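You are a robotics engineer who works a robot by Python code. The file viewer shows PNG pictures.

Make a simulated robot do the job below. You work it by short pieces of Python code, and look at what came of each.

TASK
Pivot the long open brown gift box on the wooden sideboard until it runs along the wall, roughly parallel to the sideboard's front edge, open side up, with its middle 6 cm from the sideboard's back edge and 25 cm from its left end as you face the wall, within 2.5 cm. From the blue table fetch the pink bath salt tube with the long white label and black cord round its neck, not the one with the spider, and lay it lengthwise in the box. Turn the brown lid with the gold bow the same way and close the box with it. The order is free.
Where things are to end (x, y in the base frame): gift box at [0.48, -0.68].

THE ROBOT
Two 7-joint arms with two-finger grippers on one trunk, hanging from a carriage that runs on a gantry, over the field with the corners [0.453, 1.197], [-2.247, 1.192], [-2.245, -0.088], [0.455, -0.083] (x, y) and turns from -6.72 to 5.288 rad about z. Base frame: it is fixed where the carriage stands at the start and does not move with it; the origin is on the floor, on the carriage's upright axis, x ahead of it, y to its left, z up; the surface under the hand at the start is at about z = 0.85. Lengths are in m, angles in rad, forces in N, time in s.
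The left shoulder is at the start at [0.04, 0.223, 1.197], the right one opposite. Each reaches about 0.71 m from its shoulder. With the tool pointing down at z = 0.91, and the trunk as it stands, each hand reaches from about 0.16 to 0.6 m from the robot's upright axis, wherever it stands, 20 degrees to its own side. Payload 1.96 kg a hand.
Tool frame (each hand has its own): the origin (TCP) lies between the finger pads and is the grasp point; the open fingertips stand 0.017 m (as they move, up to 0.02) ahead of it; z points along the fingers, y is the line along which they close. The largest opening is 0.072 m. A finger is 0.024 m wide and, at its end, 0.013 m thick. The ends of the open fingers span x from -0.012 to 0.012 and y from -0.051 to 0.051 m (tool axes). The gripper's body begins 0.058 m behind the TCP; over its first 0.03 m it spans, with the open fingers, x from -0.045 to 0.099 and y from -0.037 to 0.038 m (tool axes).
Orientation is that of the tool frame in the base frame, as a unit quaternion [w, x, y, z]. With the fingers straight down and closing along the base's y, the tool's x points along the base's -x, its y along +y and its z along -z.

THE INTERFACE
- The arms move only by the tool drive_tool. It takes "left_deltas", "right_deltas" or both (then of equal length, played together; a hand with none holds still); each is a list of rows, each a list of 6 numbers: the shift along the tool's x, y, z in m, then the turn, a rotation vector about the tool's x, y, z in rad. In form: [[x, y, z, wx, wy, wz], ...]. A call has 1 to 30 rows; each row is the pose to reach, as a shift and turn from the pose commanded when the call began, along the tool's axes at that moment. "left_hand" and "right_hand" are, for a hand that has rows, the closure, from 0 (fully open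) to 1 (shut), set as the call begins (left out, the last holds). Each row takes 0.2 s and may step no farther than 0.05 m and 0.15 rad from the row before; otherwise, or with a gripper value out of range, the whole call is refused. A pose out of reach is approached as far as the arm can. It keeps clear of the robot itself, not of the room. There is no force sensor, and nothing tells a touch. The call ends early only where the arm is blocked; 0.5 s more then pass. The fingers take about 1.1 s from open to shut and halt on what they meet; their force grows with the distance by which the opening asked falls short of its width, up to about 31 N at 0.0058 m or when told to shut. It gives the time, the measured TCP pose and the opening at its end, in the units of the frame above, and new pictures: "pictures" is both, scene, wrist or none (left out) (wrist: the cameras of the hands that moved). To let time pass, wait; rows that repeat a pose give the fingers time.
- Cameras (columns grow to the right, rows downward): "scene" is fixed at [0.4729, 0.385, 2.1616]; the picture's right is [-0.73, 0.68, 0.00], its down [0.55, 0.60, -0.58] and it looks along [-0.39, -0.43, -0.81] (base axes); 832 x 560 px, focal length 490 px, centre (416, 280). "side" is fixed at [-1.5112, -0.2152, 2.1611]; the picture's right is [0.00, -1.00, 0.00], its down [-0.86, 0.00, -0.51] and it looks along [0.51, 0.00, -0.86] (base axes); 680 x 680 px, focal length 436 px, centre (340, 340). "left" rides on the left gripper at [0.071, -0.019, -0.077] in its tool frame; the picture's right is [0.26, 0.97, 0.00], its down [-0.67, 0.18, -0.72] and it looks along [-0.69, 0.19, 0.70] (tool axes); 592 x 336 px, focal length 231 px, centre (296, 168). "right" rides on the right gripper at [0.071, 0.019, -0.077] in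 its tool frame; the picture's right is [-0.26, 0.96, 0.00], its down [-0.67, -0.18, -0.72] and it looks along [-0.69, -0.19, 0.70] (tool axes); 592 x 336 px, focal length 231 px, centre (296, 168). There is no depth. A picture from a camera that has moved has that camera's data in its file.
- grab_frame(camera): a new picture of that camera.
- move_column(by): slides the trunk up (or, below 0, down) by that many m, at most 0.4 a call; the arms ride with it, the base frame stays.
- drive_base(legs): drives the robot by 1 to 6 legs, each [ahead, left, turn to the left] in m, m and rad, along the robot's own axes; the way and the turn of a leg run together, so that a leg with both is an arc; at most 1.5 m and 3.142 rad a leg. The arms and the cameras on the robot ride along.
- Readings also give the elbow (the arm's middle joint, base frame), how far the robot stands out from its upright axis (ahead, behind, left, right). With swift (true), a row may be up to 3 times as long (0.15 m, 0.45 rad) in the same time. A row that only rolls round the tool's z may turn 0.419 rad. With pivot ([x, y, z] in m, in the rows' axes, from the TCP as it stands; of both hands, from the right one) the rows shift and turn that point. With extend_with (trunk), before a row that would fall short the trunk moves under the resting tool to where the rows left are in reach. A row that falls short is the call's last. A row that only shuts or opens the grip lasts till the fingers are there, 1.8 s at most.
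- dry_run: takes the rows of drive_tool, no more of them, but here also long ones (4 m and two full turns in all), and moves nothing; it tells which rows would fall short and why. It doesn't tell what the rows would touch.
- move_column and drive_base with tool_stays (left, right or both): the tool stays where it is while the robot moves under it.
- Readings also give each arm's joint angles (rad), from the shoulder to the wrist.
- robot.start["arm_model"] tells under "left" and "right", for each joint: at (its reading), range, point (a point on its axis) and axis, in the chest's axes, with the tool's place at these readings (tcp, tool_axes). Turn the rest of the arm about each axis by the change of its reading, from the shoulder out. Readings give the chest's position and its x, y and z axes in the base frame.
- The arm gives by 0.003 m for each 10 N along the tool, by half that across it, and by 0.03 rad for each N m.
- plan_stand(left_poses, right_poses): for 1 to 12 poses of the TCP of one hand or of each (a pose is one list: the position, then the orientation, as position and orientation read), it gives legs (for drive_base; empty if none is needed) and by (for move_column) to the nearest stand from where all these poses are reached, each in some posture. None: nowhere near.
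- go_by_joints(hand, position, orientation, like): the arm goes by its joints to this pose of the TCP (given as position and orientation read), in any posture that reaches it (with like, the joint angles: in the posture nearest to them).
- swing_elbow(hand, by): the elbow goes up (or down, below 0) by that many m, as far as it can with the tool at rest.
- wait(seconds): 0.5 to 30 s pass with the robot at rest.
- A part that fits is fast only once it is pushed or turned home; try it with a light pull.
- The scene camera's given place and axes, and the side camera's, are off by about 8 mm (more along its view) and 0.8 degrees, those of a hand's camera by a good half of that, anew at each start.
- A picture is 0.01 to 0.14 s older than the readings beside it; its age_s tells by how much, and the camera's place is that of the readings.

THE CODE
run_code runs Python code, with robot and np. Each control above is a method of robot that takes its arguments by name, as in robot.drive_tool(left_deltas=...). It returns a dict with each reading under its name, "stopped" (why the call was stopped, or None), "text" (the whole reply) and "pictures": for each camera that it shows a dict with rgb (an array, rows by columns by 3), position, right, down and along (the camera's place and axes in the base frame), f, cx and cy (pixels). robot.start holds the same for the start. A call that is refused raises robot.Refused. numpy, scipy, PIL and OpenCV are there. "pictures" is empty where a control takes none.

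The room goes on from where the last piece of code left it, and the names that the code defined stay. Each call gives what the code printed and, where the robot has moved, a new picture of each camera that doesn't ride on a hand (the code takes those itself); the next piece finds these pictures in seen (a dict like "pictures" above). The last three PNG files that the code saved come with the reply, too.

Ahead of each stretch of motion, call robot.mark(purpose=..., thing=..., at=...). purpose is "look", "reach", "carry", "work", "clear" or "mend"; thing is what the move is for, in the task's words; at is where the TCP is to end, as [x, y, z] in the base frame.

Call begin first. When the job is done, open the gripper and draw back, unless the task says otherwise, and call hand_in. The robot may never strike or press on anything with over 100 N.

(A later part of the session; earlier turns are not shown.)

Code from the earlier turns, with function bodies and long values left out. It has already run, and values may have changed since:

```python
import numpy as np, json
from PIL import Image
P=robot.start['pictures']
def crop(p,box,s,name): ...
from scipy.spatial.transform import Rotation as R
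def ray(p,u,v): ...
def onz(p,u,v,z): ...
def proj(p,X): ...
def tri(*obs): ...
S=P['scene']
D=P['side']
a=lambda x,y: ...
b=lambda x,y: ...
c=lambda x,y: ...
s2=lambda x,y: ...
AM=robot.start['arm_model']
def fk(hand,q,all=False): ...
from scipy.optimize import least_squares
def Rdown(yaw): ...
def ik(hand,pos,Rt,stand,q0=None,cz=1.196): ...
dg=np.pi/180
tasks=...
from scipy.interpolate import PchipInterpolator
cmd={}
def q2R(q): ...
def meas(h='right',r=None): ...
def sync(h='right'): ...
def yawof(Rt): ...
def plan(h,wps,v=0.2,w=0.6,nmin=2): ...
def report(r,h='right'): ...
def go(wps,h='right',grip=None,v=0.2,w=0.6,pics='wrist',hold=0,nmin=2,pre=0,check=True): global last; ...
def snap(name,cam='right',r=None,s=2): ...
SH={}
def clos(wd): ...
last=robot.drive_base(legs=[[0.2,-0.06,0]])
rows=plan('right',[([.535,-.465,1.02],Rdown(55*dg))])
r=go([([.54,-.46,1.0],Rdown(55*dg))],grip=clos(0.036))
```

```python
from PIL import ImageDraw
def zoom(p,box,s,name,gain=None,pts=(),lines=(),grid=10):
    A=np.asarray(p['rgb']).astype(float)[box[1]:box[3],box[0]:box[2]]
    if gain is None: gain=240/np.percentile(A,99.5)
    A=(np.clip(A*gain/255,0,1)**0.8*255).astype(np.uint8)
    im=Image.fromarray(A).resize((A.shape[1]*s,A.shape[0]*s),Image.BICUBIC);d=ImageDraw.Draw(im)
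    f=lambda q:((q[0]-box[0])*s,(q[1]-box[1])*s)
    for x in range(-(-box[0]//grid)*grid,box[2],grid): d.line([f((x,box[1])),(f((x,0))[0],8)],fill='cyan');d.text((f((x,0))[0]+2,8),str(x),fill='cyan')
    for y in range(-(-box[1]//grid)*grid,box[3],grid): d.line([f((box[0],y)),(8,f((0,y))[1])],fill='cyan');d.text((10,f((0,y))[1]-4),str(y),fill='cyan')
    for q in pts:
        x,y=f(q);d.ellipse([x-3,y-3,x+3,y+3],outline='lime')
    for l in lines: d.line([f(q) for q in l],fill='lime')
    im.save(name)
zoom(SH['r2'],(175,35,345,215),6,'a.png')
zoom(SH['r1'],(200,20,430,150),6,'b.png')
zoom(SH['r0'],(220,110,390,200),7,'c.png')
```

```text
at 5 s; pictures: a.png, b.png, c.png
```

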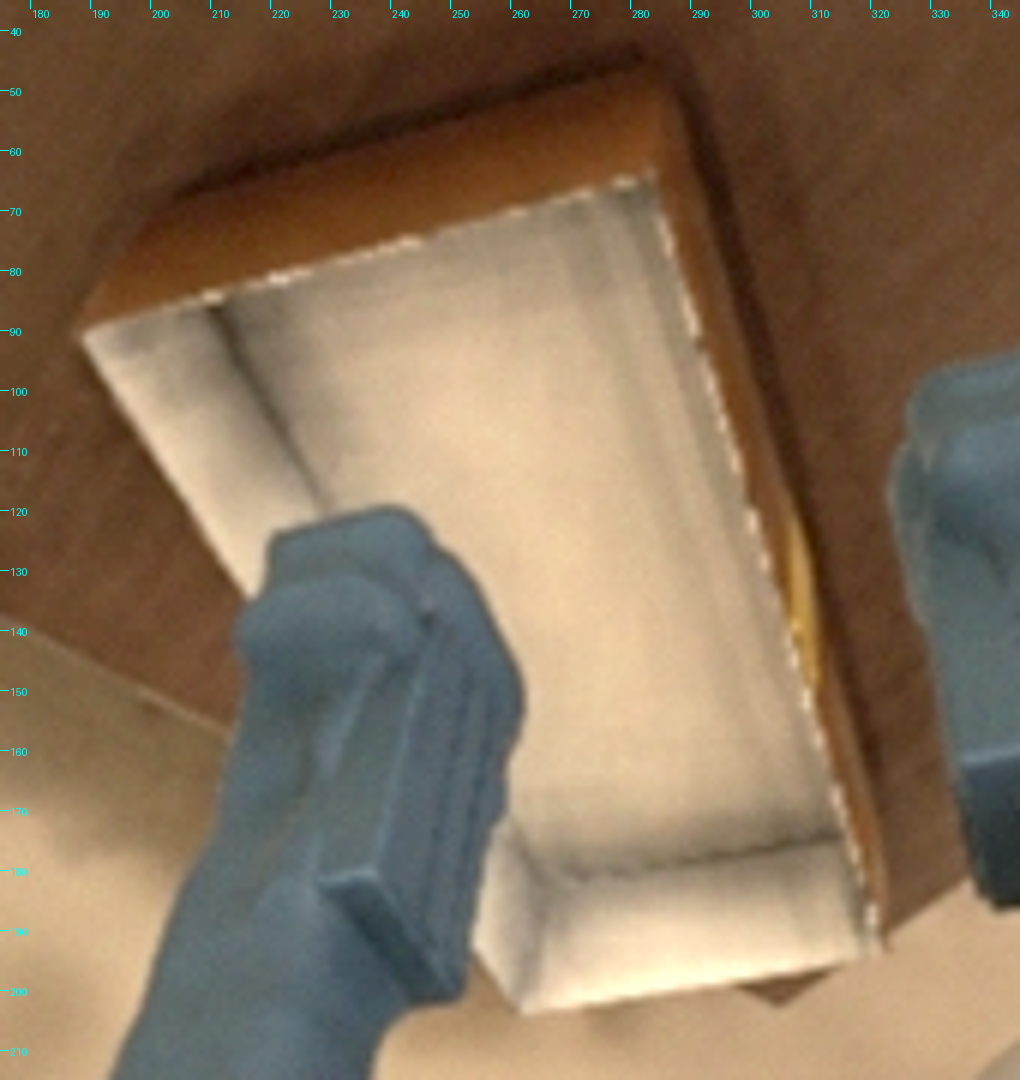

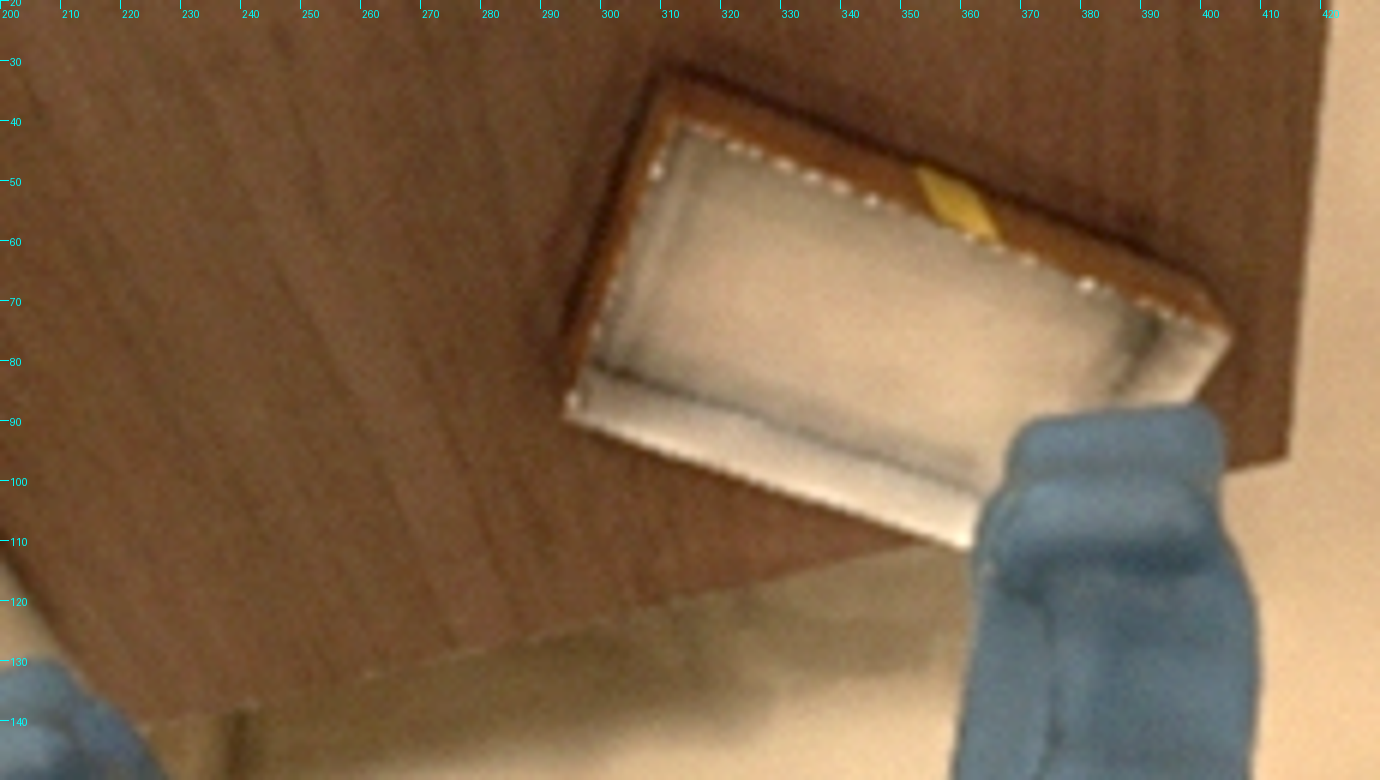

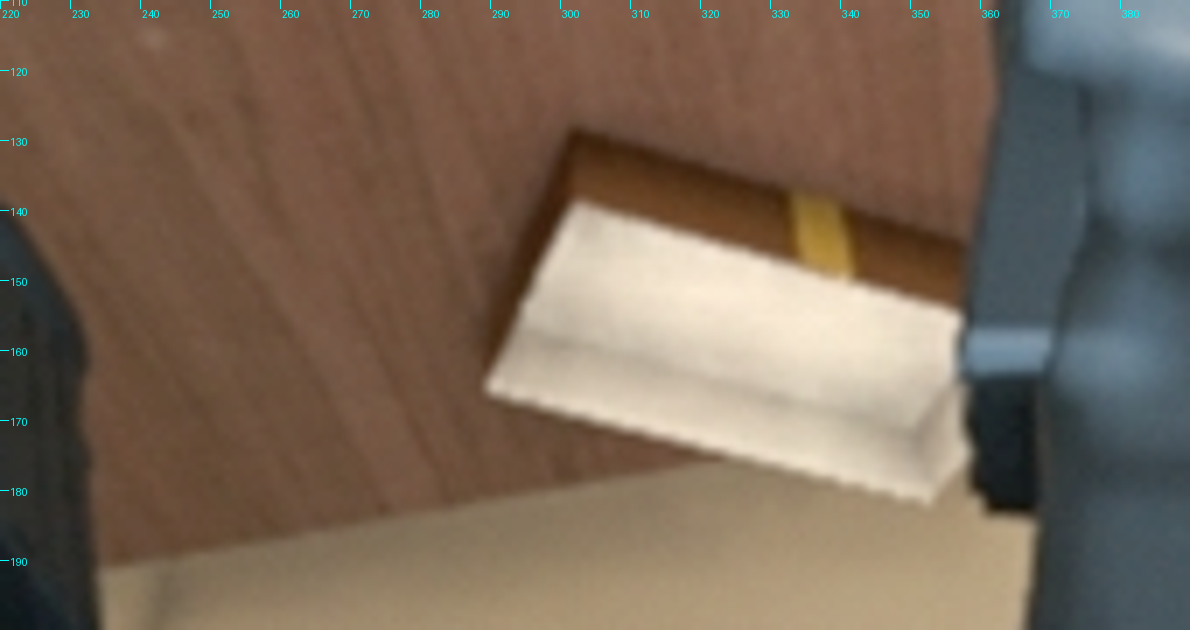

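```python
from scipy.ndimage import map_coordinates, gaussian_filter
SH['S0']=dict(S,cam='scene',name='S0');SH['D0']=dict(D,cam='side',name='D0');SH['l0']=dict(P['left'],cam='left',name='l0')
CAL={k:np.zeros(6) for k in('right','left','scene','side')}
def cor(p,cal=None):
    d=(cal or CAL)[p['cam']]
    M=np.array([p['right'],p['down'],p['along']],float).T
    U,_,Vt=np.linalg.svd(M);M=U@Vt
    M2=M@R.from_rotvec(d[3:]).as_matrix()
    return dict(p,position=np.array(p['position'])+M@d[:3],right=M2[:,0],down=M2[:,1],along=M2[:,2])
def projN(p,X):
    d=np.atleast_2d(X)-p['position'];w=d@p['along']
    return np.c_[p['cx']+p['f']*(d@p['right'])/w,p['cy']+p['f']*(d@p['down'])/w]
def edge(p,q0,q1,hw=4,n=12,sign=0):
    G=np.asarray(p['rgb']).astype(float).mean(2);q0=np.array(q0,float);q1=np.array(q1,float)
    t=(q1-q0)/np.linalg.norm(q1-q0);nn=np.array([-t[1],t[0]]);out=[]
    ss=np.arange(-hw,hw+.01,.1);L=np.linalg.norm(q1-q0)/n/2
    for u in (np.arange(n)+.5)/n:
        c0=q0+(q1-q0)*u
        pr=np.mean([map_coordinates(G,[(c0[1]+k*t[1]+ss*nn[1]-.5),(c0[0]+k*t[0]+ss*nn[0]-.5)],order=3,mode='nearest') for k in np.linspace(-L,L,5)],0)
        g=gaussian_filter(pr,4,order=1,mode='nearest');g=g*sign if sign else abs(g)
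        out.append(c0+ss[np.argmax(g)]*nn)
    return np.array(out)
def linedist(p,X0,X1,pts):
    n=np.cross(np.array(X0)-p['position'],np.array(X1)-p['position'])
    l=np.array([n@p['right'],n@p['down'],n@p['along']])
    return (l[0]*(pts[:,0]-p['cx'])+l[1]*(pts[:,1]-p['cy'])+l[2]*p['f'])/np.hypot(l[0],l[1])
def cub(x,y,yaw,L,W,z):
    Rz=R.from_euler('z',yaw).as_matrix()
    return {k:np.array([x,y,z])+Rz@np.array([sx*L/2,sy*W/2,0]) for k,(sx,sy) in dict(A=(-1,1),B=(-1,-1),C=(1,-1),D=(1,1)).items()}
PT=[('r2','A',284.3,63.3),('r2','B',188,90.8),('r2','C',262.2,204.3),('r2','D',322.3,193.3),('r2','a',285.8,44.7),('r2','b',202.5,68.3),('r2','FL',305.3,202.7),
('r1','A',312.7,39.5),('r1','B',293.8,89.7),('r1','D',405.5,75.5),('r1','FL',414.7,96.2),
('r0','A',302.1,138.6),('r0','B',289,165.9),('r0','C',353.1,182),('r0','a',301.9,128.3),
('S0','B',*a(320,607)),('S0','A',*a(451,593)),('S0','D',*a(417,848)),('S0','C',*a(273,864)),('S0','a',*a(468,615)),('S0','d',*a(437,864)),('S0','BL',*a(78,515)),('S0','FL',*a(367,993)),
('D0','B',*b(360,123)),('D0','A',*b(310,170)),('D0','C',*b(212,68)),('D0','a',*b(310,202)),('D0','BL',*b(563,105)),('D0','BR',*b(748,1018)),('D0','FR',*b(152,1018))]
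LN=[('r2','BL','FL',edge(SH['r2'],(5,52),(205,153))),('r1','FL','FR',edge(SH['r1'],(415,92),(423,4))),('r1','BL','FL',edge(SH['r1'],(250,136),(345,112))),
('r0','BL','FL',edge(SH['r0'],(245,189.5),(315,177.5))),('r0','FL','FR',edge(SH['r0'],(380.5,4),(381.5,84))),('r0','BL','BR',edge(SH['r0'],(86,3),(183,130),sign=0)),('r1','BL','BR',edge(SH['r1'],(128,3),(205,122)))]
names=['bx','by','byaw','L','W','H','zt','xl','yb','yf','xr'];x0=[.633,-.42,55*dg,.178,.089,.038,.85,.73,-.74,-.29,-.47]
def model(v):
    m=dict(zip(names,v));X=cub(m['bx'],m['by'],m['byaw'],m['L'],m['W'],m['zt']+m['H'])
    X.update({k.lower():q for k,q in cub(m['bx'],m['by'],m['byaw'],m['L'],m['W'],m['zt']).items()})
    Rr=R.from_euler('z',.00185).as_matrix()
    for k,(x,y) in dict(BL=('xl','yb'),FL=('xl','yf'),BR=('xr','yb'),FR=('xr','yf')).items(): X[k]=Rr@np.array([m[x],m[y],m['zt']])
    return X
cams=['right','scene','side']
def res(v,show=False):
    X=model(v[:len(names)]);cal={k:v[len(names)+6*i:len(names)+6*i+6] for i,k in enumerate(cams)}
    C={k:cor(p,cal) for k,p in SH.items() if p['cam'] in cal};o=[]
    for im,k,u,w in PT:
        e=projN(C[im],X[k])[0]-[u,w];o+=list(e/0.6)
        if show: print(im,k,e.round(1))
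    for im,k0,k1,pts in LN:
        e=linedist(C[im],X[k0],X[k1],pts);o+=list(e/1.2)
        if show: print(im,k0,k1,e.round(1))
    for k in cams:
        s=0.55 if k=='right' else 1
        o+=list(cal[k][:3]/(.006*s))+list(cal[k][3:]/(.6*dg*s))
    o.append((v[6]-.85)/.004)
    return np.array(o)
sol=least_squares(res,np.r_[x0,np.zeros(18)],loss='soft_l1');res(sol.x,True)
sd=np.sqrt(np.diag(np.linalg.inv(sol.jac.T@sol.jac)))
for n,v,s_ in zip(names,sol.x,sd): print(n,round(v,4),round(s_,4))
for i,k in enumerate(cams): CAL[k]=sol.x[len(names)+6*i:len(names)+6*i+6];print(k,CAL[k],sd[len(names)+6*i:len(names)+6*i+6])
```

```text
r2 A [-0.  -0.3]
r2 B [ 0.2 -0.9]
r2 C [-0.7 -0.1]
r2 D [1.1 0.7]
r2 a [-0.   0.1]
r2 b [-0.4  1.2]
r2 FL [0.4 0.4]
r1 A [-0.   0.6]
r1 B [ 0.9 -0.2]
r1 D [-0.1  0.6]
r1 FL [ 0.2 -0. ]
r0 A [-0.1  0.5]
r0 B [ 0.4 -0.3]
r0 C [-0.5 -0.6]
r0 a [-0.2 -0.8]
S0 B [0.1 0.3]
S0 A [-0.1 -0.2]
S0 D [-0.4 -0.6]
S0 C [0.3 0.1]
S0 a [1.4 0.6]
S0 d [1.  0.5]
S0 BL [-0.6  0.1]
S0 FL [-1.4 -1.1]
D0 B [0.  0.2]
D0 A [ 0.7 -0.6]
D0 C [-0.2 -0.4]
D0 a [-0.2  1.3]
D0 BL [-0.1  0.1]
D0 BR [ 0.3 -0.1]
D0 FR [-0.4  0. ]
r2 BL FL [-0.   0.   0.  -0.1 -0.1 -0.3  0.   0.1  0.1  0.1  0.   0.1]
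r1 FL FR [-0.1 -0.2 -0.2 -0.2 -0.1 -0.1  0.   0.   0.1  0.1  0.2  0.1]
r1 BL FL [-0.6  0.8 -0.9  0.8  0.9  0.9 -0.9 -0.5 -0.4 -0.  -0.  -0.2]
r0 BL FL [0.1 0.2 0.4 0.2 0.2 0.2 0.3 0.2 0.3 0.4 0.4 0.5]
r0 FL FR [-0.2 -0.   0.1  0.4  0.8  0.5  0.  -0.2  0.8  0.8 -0.9 -0.6]
r0 BL BR [0.2 0.2 0.3 0.2 0.2 0.2 0.3 0.2 0.3 0.4 0.2 0.3]
r1 BL BR [-0.3 -0.4 -0.4 -0.3 -0.2 -0.3 -0.4 -0.3 -0.3 -0.3 -0.2 -0.3]
bx 0.6326 0.0013
by -0.4155 0.0013
byaw 0.9606 0.0047
L 0.1777 0.0012
W 0.0885 0.0008
H 0.0434 0.0012
zt 0.846 0.0037
xl 0.7215 0.0016
yb -0.7382 0.0014
yf -0.282 0.0018
xr -0.4779 0.0043
right [ 0.003   0.0023 -0.0003  0.0021 -0.0004  0.0024] [0.0017 0.0026 0.0023 0.003  0.0034 0.0023]
scene [ 0.0002 -0.0017  0.0013  0.0012 -0.0032  0.0012] [0.0053 0.0058 0.0057 0.0046 0.0036 0.0051]
side [-0.0007  0.     -0.0019 -0.0025 -0.0045 -0.001 ] [0.0054 0.0058 0.006  0.0025 0.0033 0.003 ]
at 5 s; pictures: none, as the robot has not moved
```

```python
def rect(p,O,eu,ev,nu,nv,res_,gain=None):
    u,v=np.meshgrid((np.arange(nu)+.5)*res_,(np.arange(nv)+.5)*res_)
    X=np.array(O)+u[...,None]*np.array(eu)+v[...,None]*np.array(ev)
    q=projN(p,X.reshape(-1,3))
    A=np.asarray(p['rgb']).astype(float)
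    out=np.stack([map_coordinates(A[...,k],[q[:,1]-.5,q[:,0]-.5],order=3) for k in range(3)],-1).reshape(nv,nu,3)
    if gain is None: gain=240/np.percentile(out,99.5)
    return (np.clip(out*gain/255,0,1)**.8*255).astype(np.uint8)
def fingerview(name,x=0.012):
    p=cor(SH[name]);T,Rt=p['tcp']
    im=Image.fromarray(rect(p,T+Rt@[x,-.065,-.06],Rt[:,1],Rt[:,2],1040,720,.000125));d=ImageDraw.Draw(im)
    for y in range(-60,61,10): d.line([((y+65)*8,0),((y+65)*8,720)],fill=(0,255,255) if y==0 else (90,140,140));d.text(((y+65)*8+2,0),str(y),fill='cyan')
    for z in range(-50,30,10): d.line([(0,(z+60)*8),(1040,(z+60)*8)],fill=(0,255,255) if z==0 else (90,140,140));d.text((0,(z+60)*8),str(z),fill='cyan')
    return im
fingerview('r0').save('a.png');fingerview('r2').save('b.png')
```

```text
at 5 s; pictures: a.png, b.png
```

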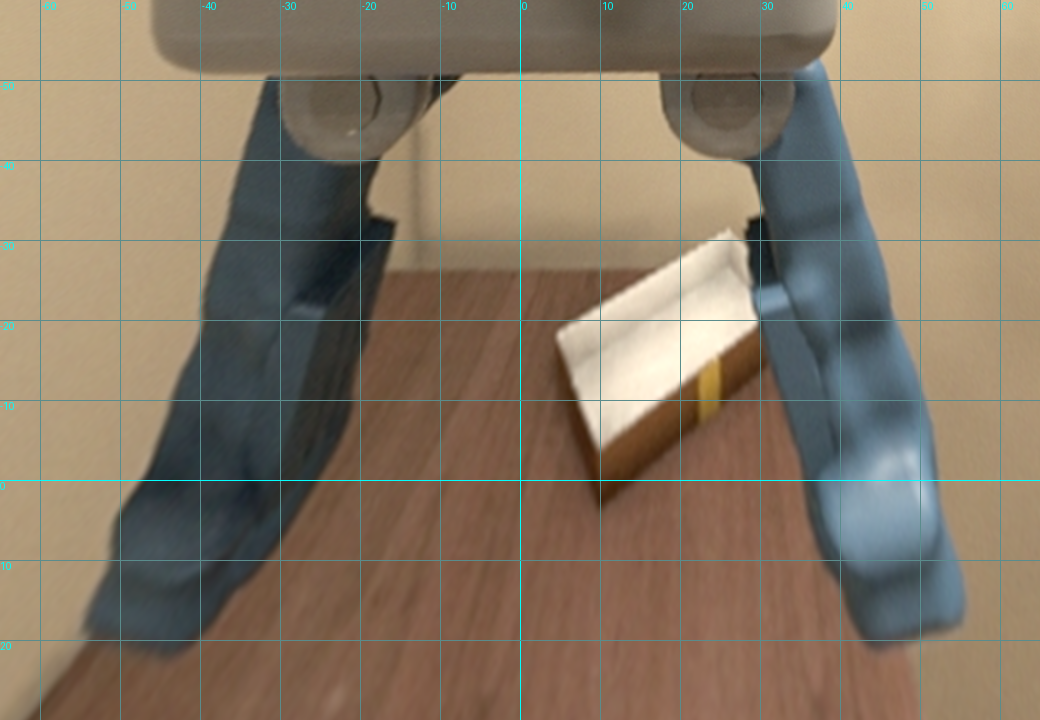

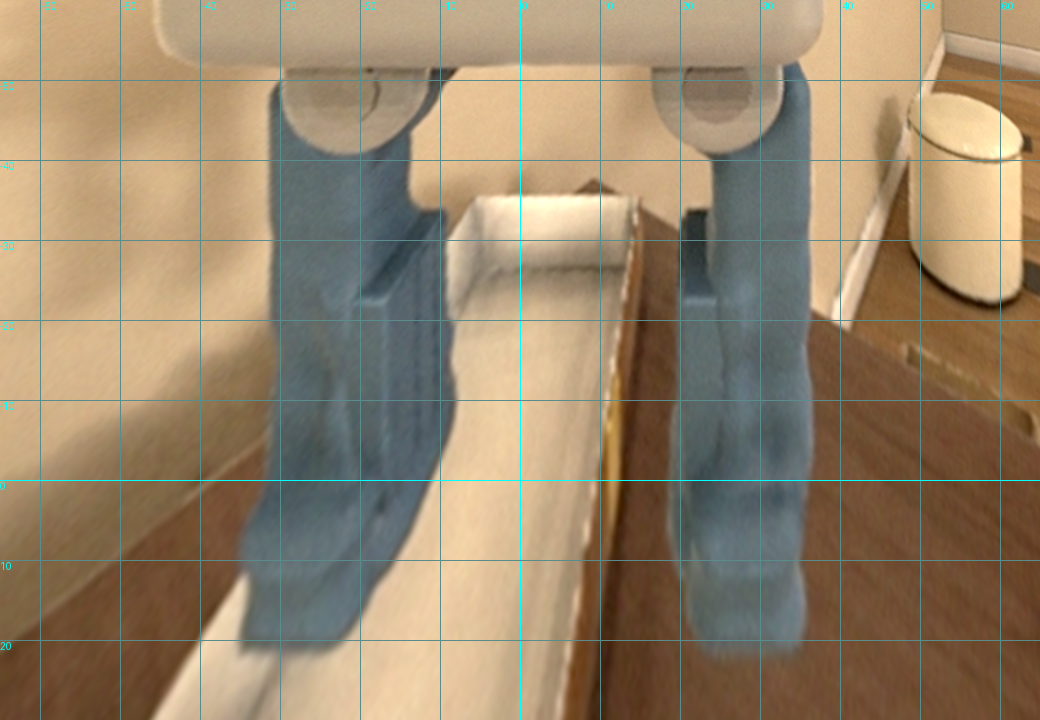

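```python
Rg=Rdown(55.0*dg);G=np.array([.597,-.3906,.882])
r=go([([.592,-.398,.935],Rg),(G,Rg)],v=0.15)
snap('r3',r=r)
r=robot.drive_tool(right_deltas=[[0]*6],right_hand=1.0,pictures='wrist');last=r;report(r)
snap('r4',r=r)
```

```text
dry: every row is in reach
t 6.4 stopped None pos [ 0.5978 -0.3895  0.8818] yaw 55.03 z-axis [-0.0027  0.0008 -1.    ] w 0.036 q [1.997, 0.005, -0.438, 1.62, -0.428, -0.384, -0.998] elbow [0.4784, -0.2979, 1.2816] chest [0.1949, -0.0624, 1.1969]
  err [ 0.0008  0.0011 -0.0002] rows 7
t 7.4 stopped None pos [ 0.5976 -0.3895  0.8816] yaw 55.03 z-axis [-0.0027  0.0008 -1.    ] w 0.0001 q [1.997, 0.005, -0.438, 1.62, -0.428, -0.382, -0.998] elbow [0.4784, -0.2979, 1.2816] chest [0.1949, -0.0624, 1.1969]
at 7 s; pictures: scene, side, r3.png, r4.png
```

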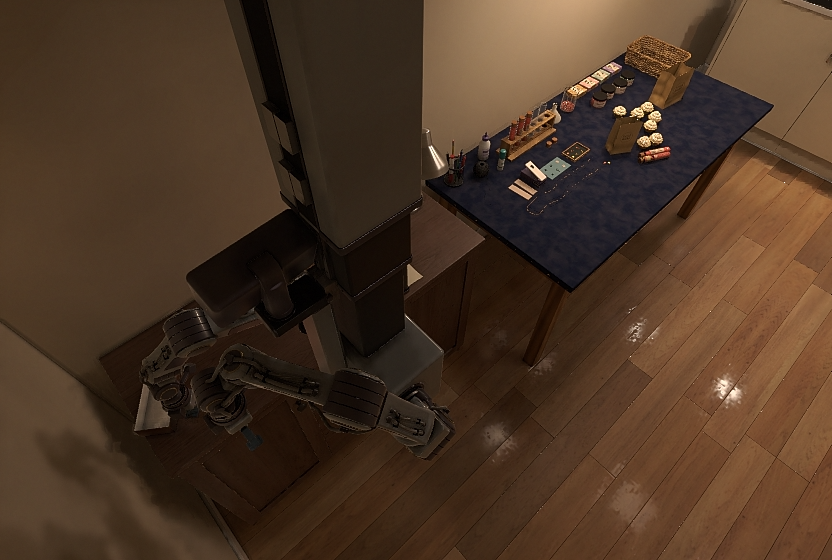

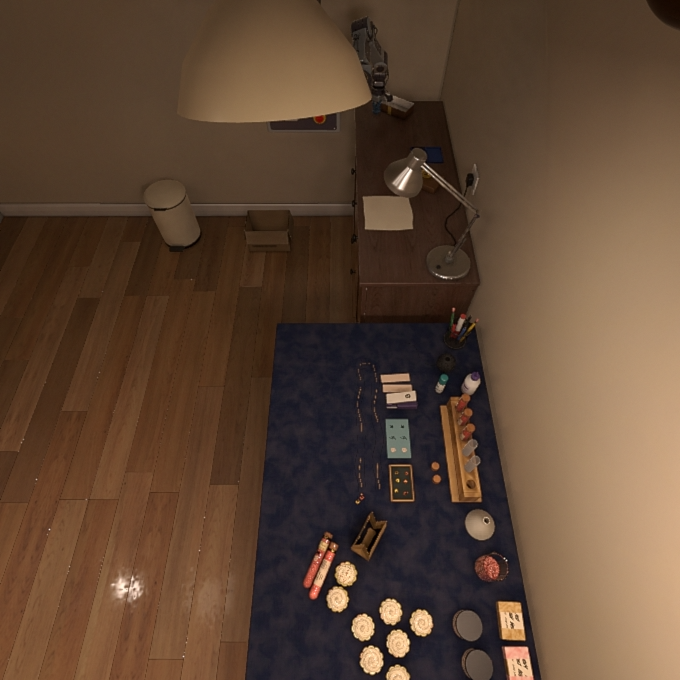

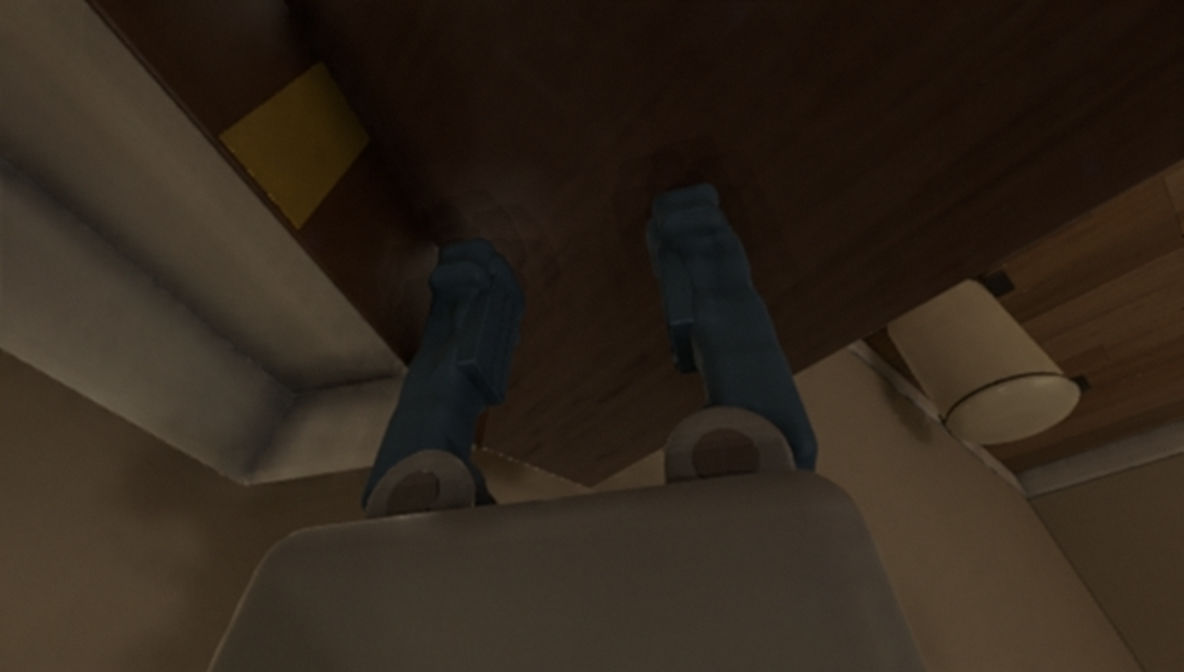

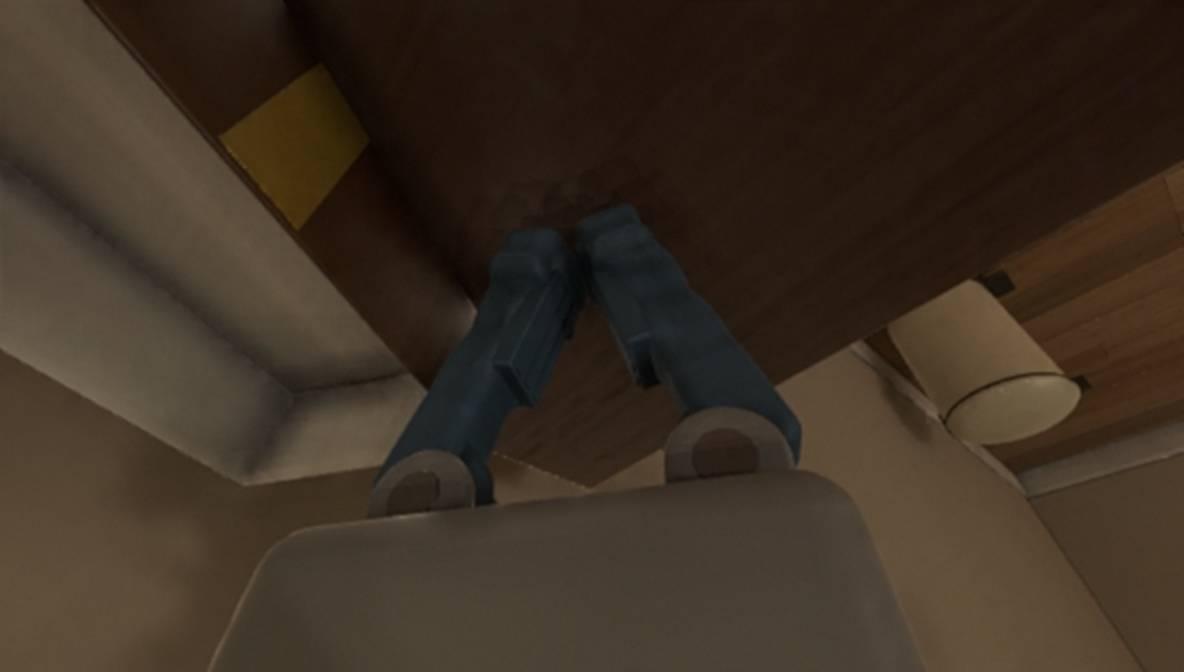

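```python
SH['S1']=dict(seen['scene'],cam='scene',name='S1');SH['D1']=dict(seen['side'],cam='side',name='D1')
zoom(SH['r4'],(0,0,320,260),4,'a.png',grid=20)
zoom(SH['S1'],(100,340,240,480),7,'b.png')
zoom(SH['D1'],(350,75,450,135),10,'c.png')
p=cor(SH['r4'])
for q in [(123,243),(110,67.5),(149.5,114.5),(42,0),(203,186)]: print(onz(p,*q,.8894))
for q in [(161,31),(185,70)]: print(onz(p,*q,.846))
print(onz(p,295.5,244,.846))
```

```text
[ 0.7278 -0.4296  0.8894]
[ 0.6005 -0.4596  0.8894]
[ 0.6106 -0.4451  0.8894]
[ 0.5921 -0.4765  0.8894]
[ 0.6367 -0.4131  0.8894]
[ 0.603  -0.4604  0.846 ]
[ 0.6133 -0.4456  0.846 ]
[ 0.7228 -0.2823  0.846 ]
at 7 s; pictures: a.png, b.png, c.png
```

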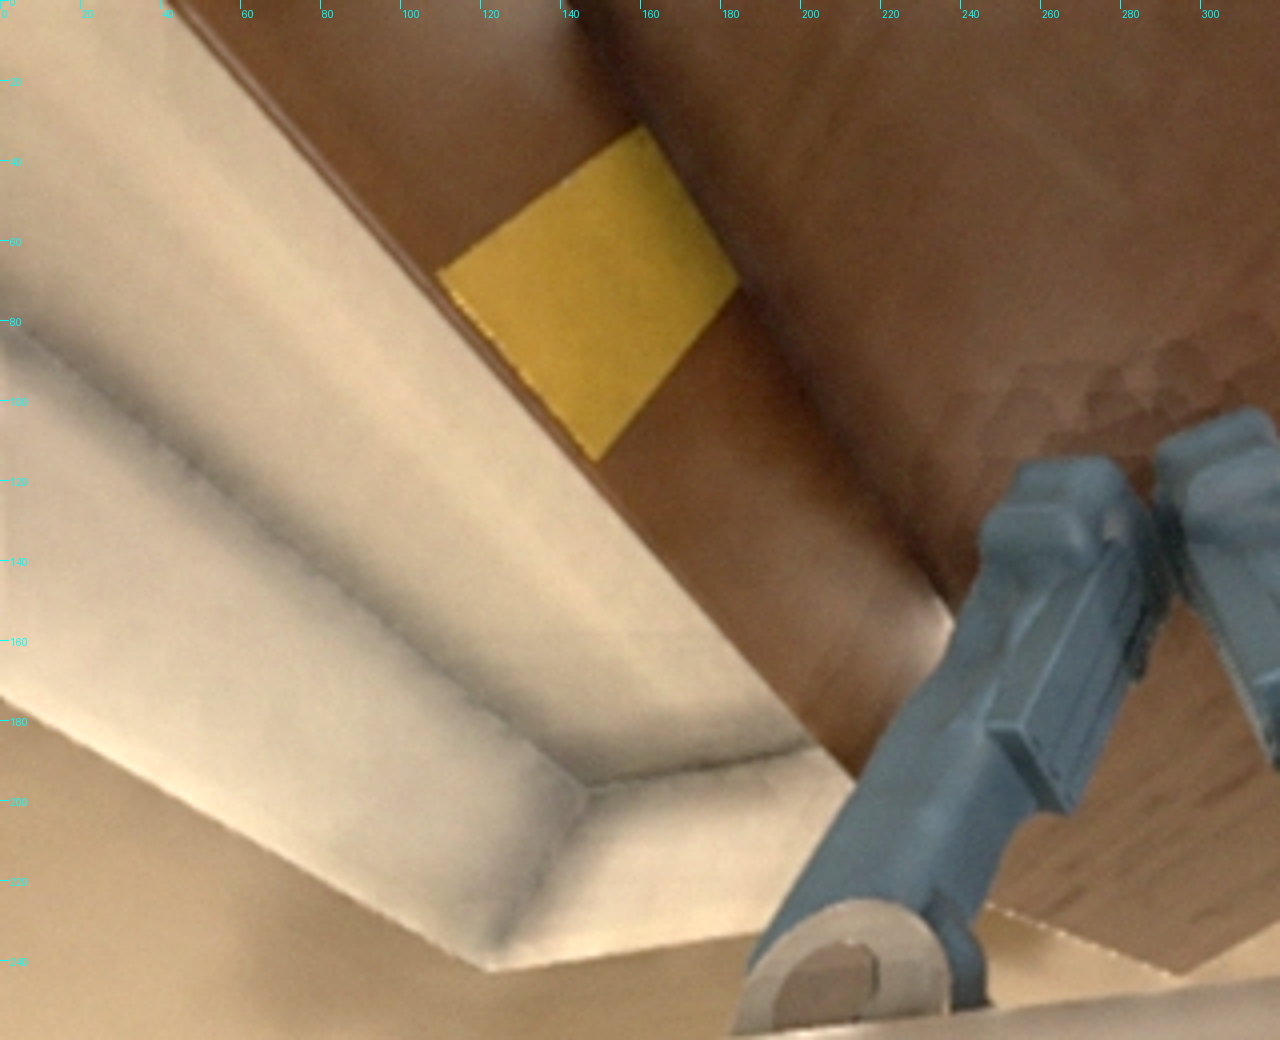

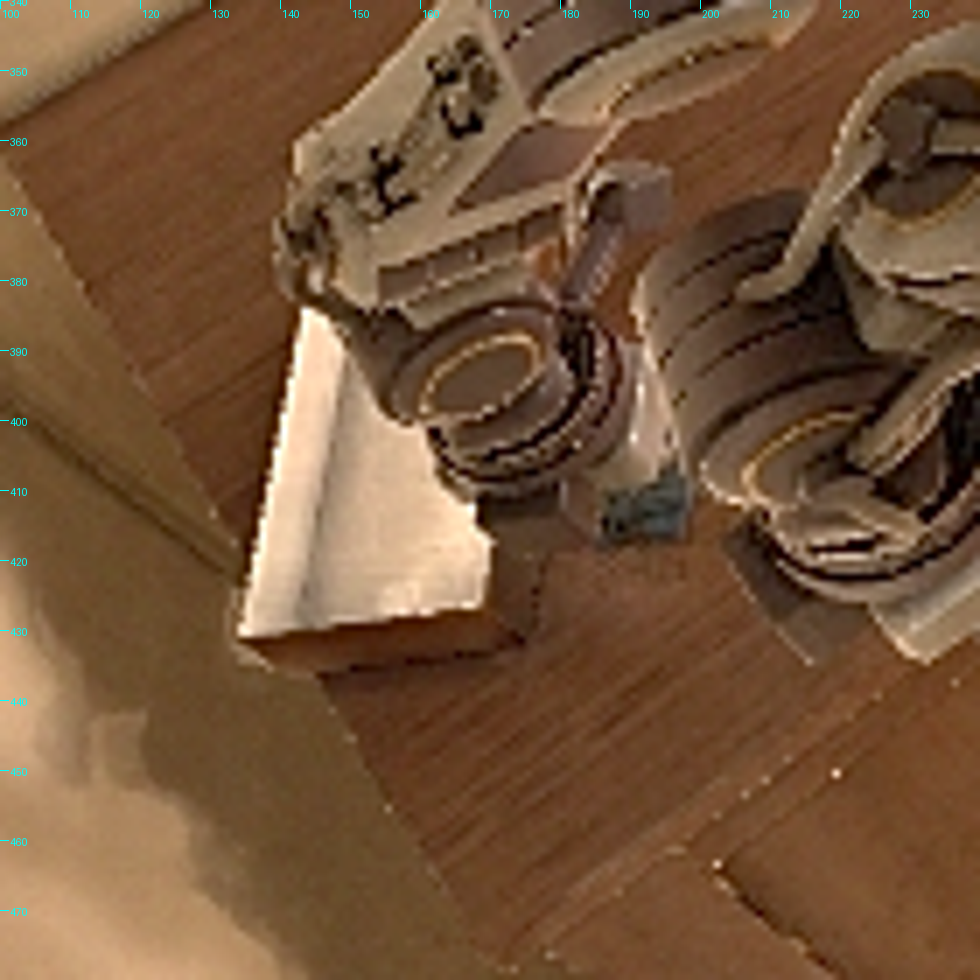

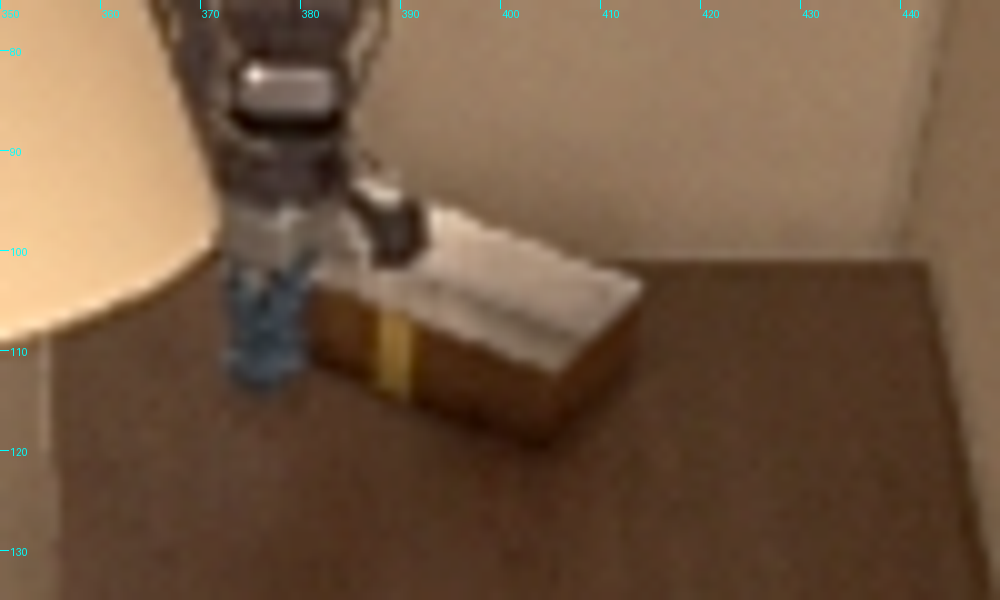

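```python
G2=np.array([.606,-.4535,.882])
robot.mark(purpose='mend',thing='gift box',at=G2.tolist())
r=go([(G+[.001,-.004,.036],Rg),((G+G2)/2+[0,0,.046],Rg),(G2+[0,.002,.036],Rg),(G2,Rg)],grip=clos(0.036),v=0.14)
snap('r5',r=r)
```

```text
dry: every row is in reach
t 9.1 stopped None pos [ 0.6072 -0.4527  0.8817] yaw 55.03 z-axis [-0.0036  0.0026 -1.    ] w 0.0361 q [1.936, 0.169, -0.508, 1.436, -0.471, -0.483, -1.086] elbow [0.4789, -0.3433, 1.2631] chest [0.1949, -0.0623, 1.1969]
  err [ 0.0012  0.0008 -0.0003] rows 6
at 9 s; pictures: scene, side, r5.png
```

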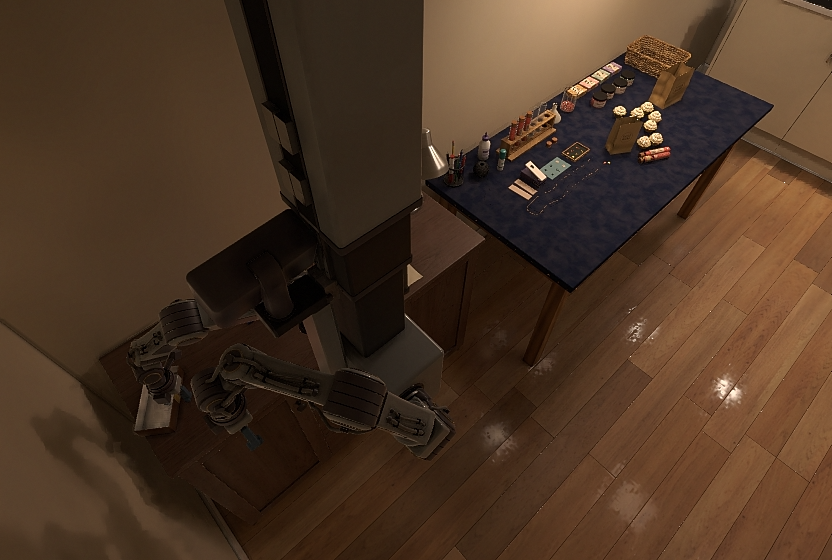

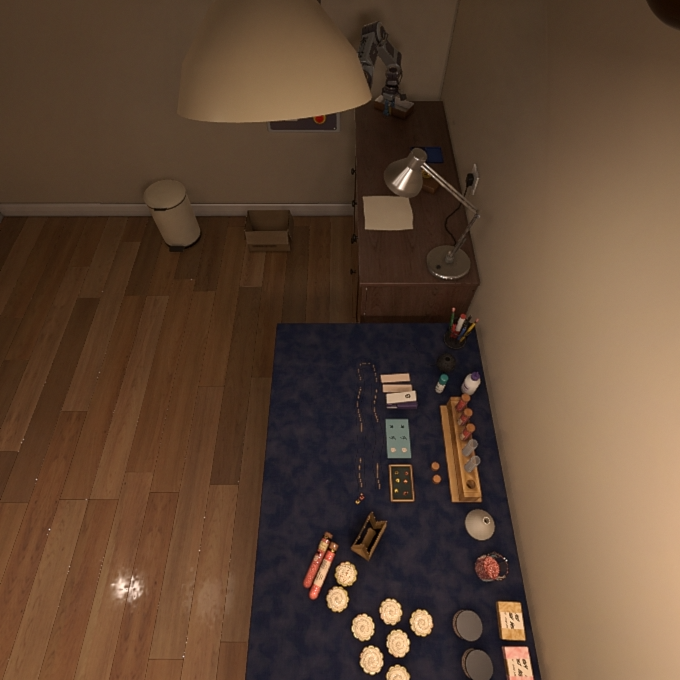

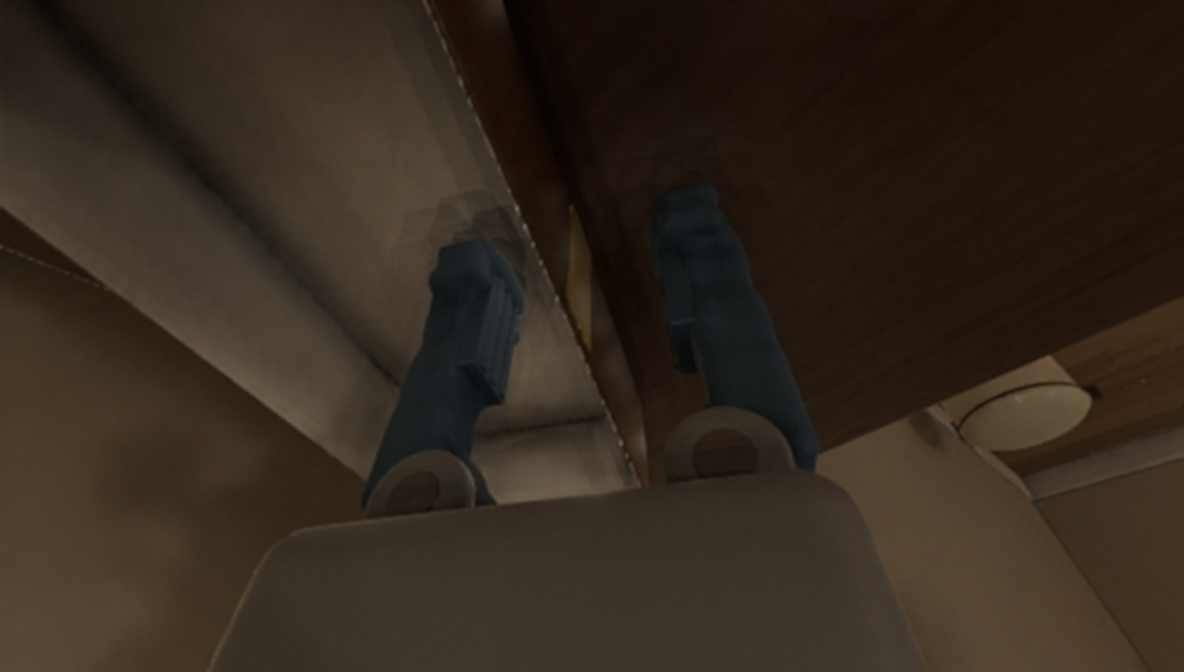

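```python
robot.mark(purpose='reach',thing='gift box',at=G2.tolist())
r=robot.drive_tool(right_deltas=[[0]*6],right_hand=1.0,pictures='wrist');last=r;report(r)
snap('r6',r=r)
Sc=cor(SH['S0'])
print('blue box',[onz(Sc,*a(*q),.86) for q in [(583,266),(677,377),(790,296),(675,208)]])
```

```text
t 10.2 stopped None pos [ 0.6071 -0.4527  0.8814] yaw 55.03 z-axis [-0.0036  0.0026 -1.    ] w 0.003 q [1.936, 0.169, -0.508, 1.436, -0.471, -0.483, -1.086] elbow [0.4789, -0.3433, 1.2631] chest [0.1949, -0.0623, 1.1969]
blue box [array([ 0.3346, -0.6667,  0.86  ]), array([ 0.3338, -0.5269,  0.86  ]), array([ 0.2291, -0.5305,  0.86  ]), array([ 0.2505, -0.6661,  0.86  ])]
at 10 s; pictures: scene, side, r6.png
```

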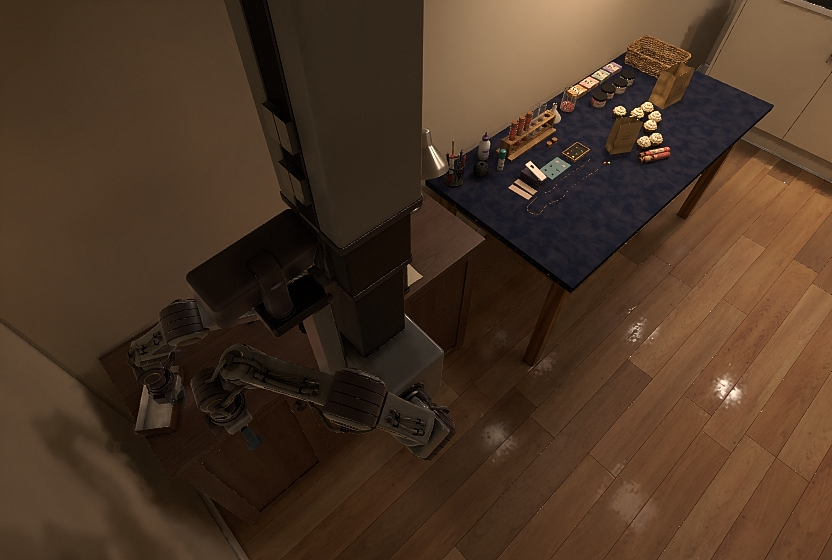

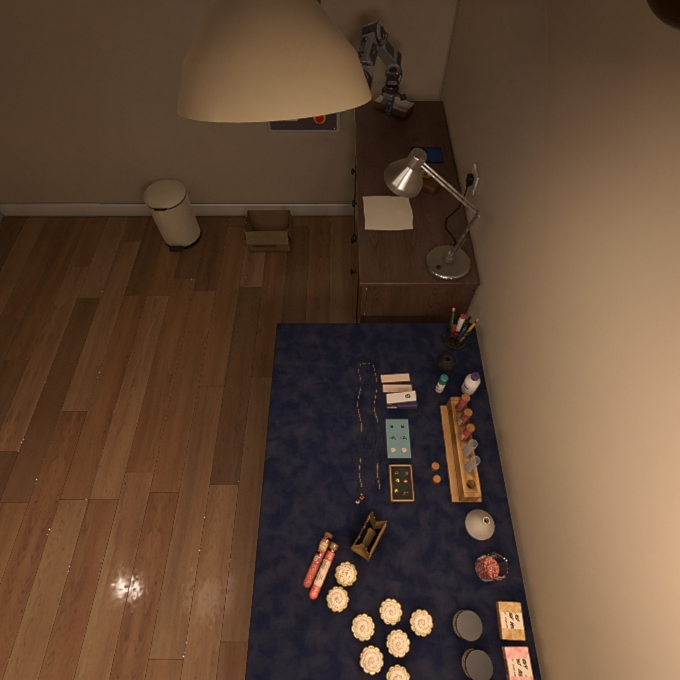

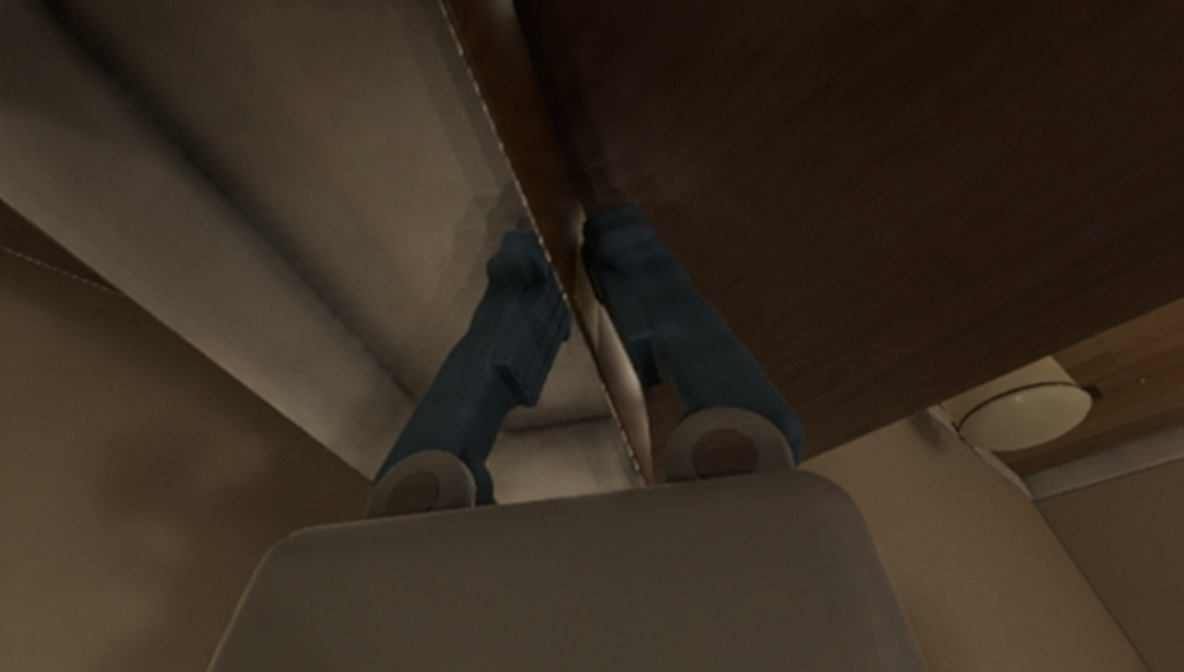

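```python
Gp=np.array([.4762,-.635,.882]);Rp=Rdown(0.1*dg)
robot.mark(purpose='carry',thing='gift box',at=Gp.tolist())
f=lambda s,dz:(G2+(Gp-G2)*s+[0,0,dz],Rdown((55-54.9*min(1,s*1.04))*dg))
r=go([f(.03,.004),f(.5,.005),f(.96,.004),(Gp,Rp)],v=0.12,w=0.5)
snap('r7',r=r)
```

```text
dry: every row is in reach
t 13.3 stopped None pos [ 0.4753 -0.6353  0.8818] yaw 0.23 z-axis [-0.     0.004 -1.   ] w 0.003 q [2.039, 0.735, -0.677, 1.342, -0.394, -0.553, -0.709] elbow [0.4026, -0.4757, 1.2597] chest [0.1956, -0.0622, 1.1956]
  err [-0.0009 -0.0003 -0.0002] rows 13
at 13 s; pictures: scene, side, r7.png
```

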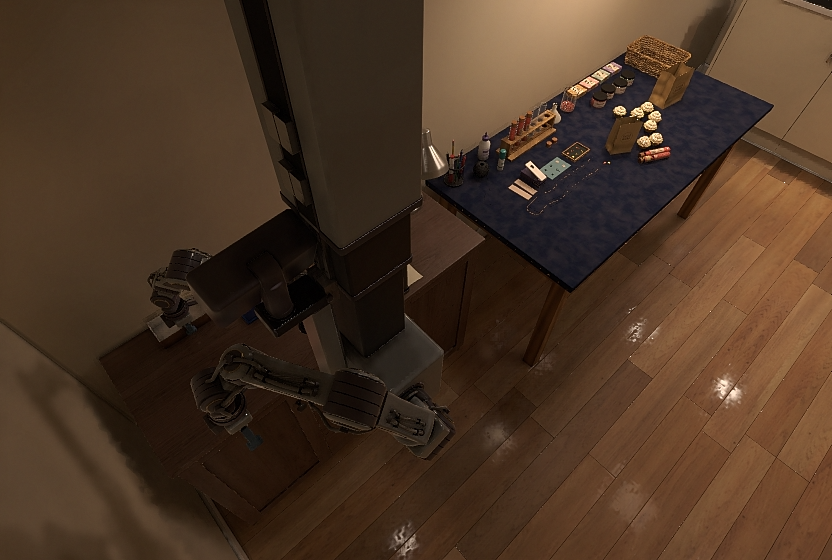

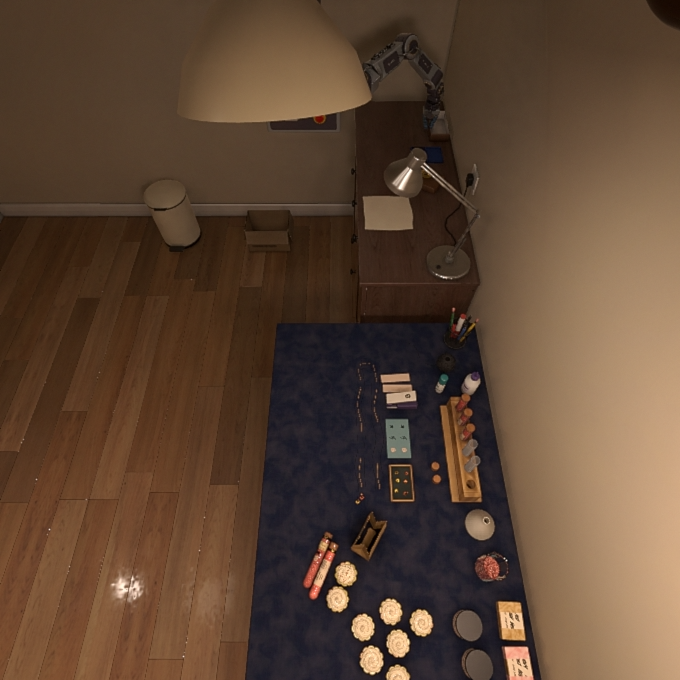

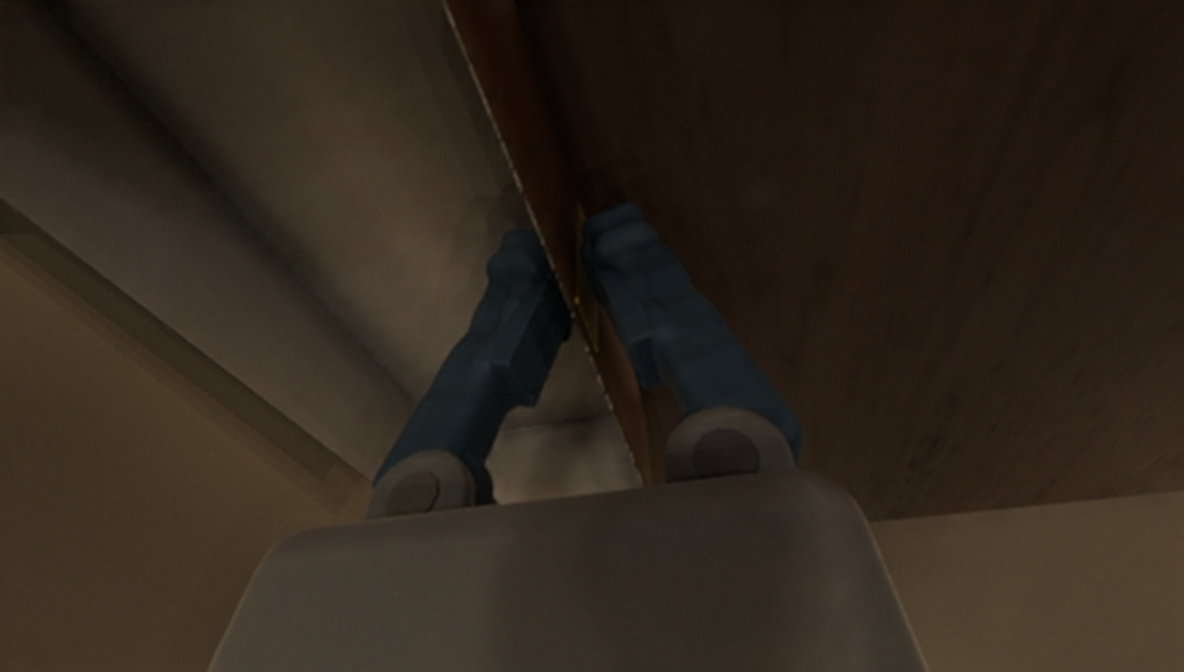

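```python
Tv=np.array([.41,-.52,1.03])
robot.mark(purpose='clear',thing='gift box',at=Tv.tolist())
r=go([(Gp+[0,0,.045],Rp),(Tv,Rdown(-20*dg))],grip=clos(0.033),v=0.18,pre=3)
snap('r8',r=r)
```

```text
dry: every row is in reach
t 16.5 stopped None pos [ 0.4074 -0.5208  1.0305] yaw -19.92 z-axis [ 0.0059 -0.001  -1.    ] w 0.0329 q [2.677, 0.19, -1.042, 2.19, -0.36, -0.518, -0.501] elbow [0.359, -0.3568, 1.4145] chest [0.1955, -0.0623, 1.1956]
  err [-0.0026 -0.0008  0.0005] rows 11
at 16 s; pictures: scene, side, r8.png
```

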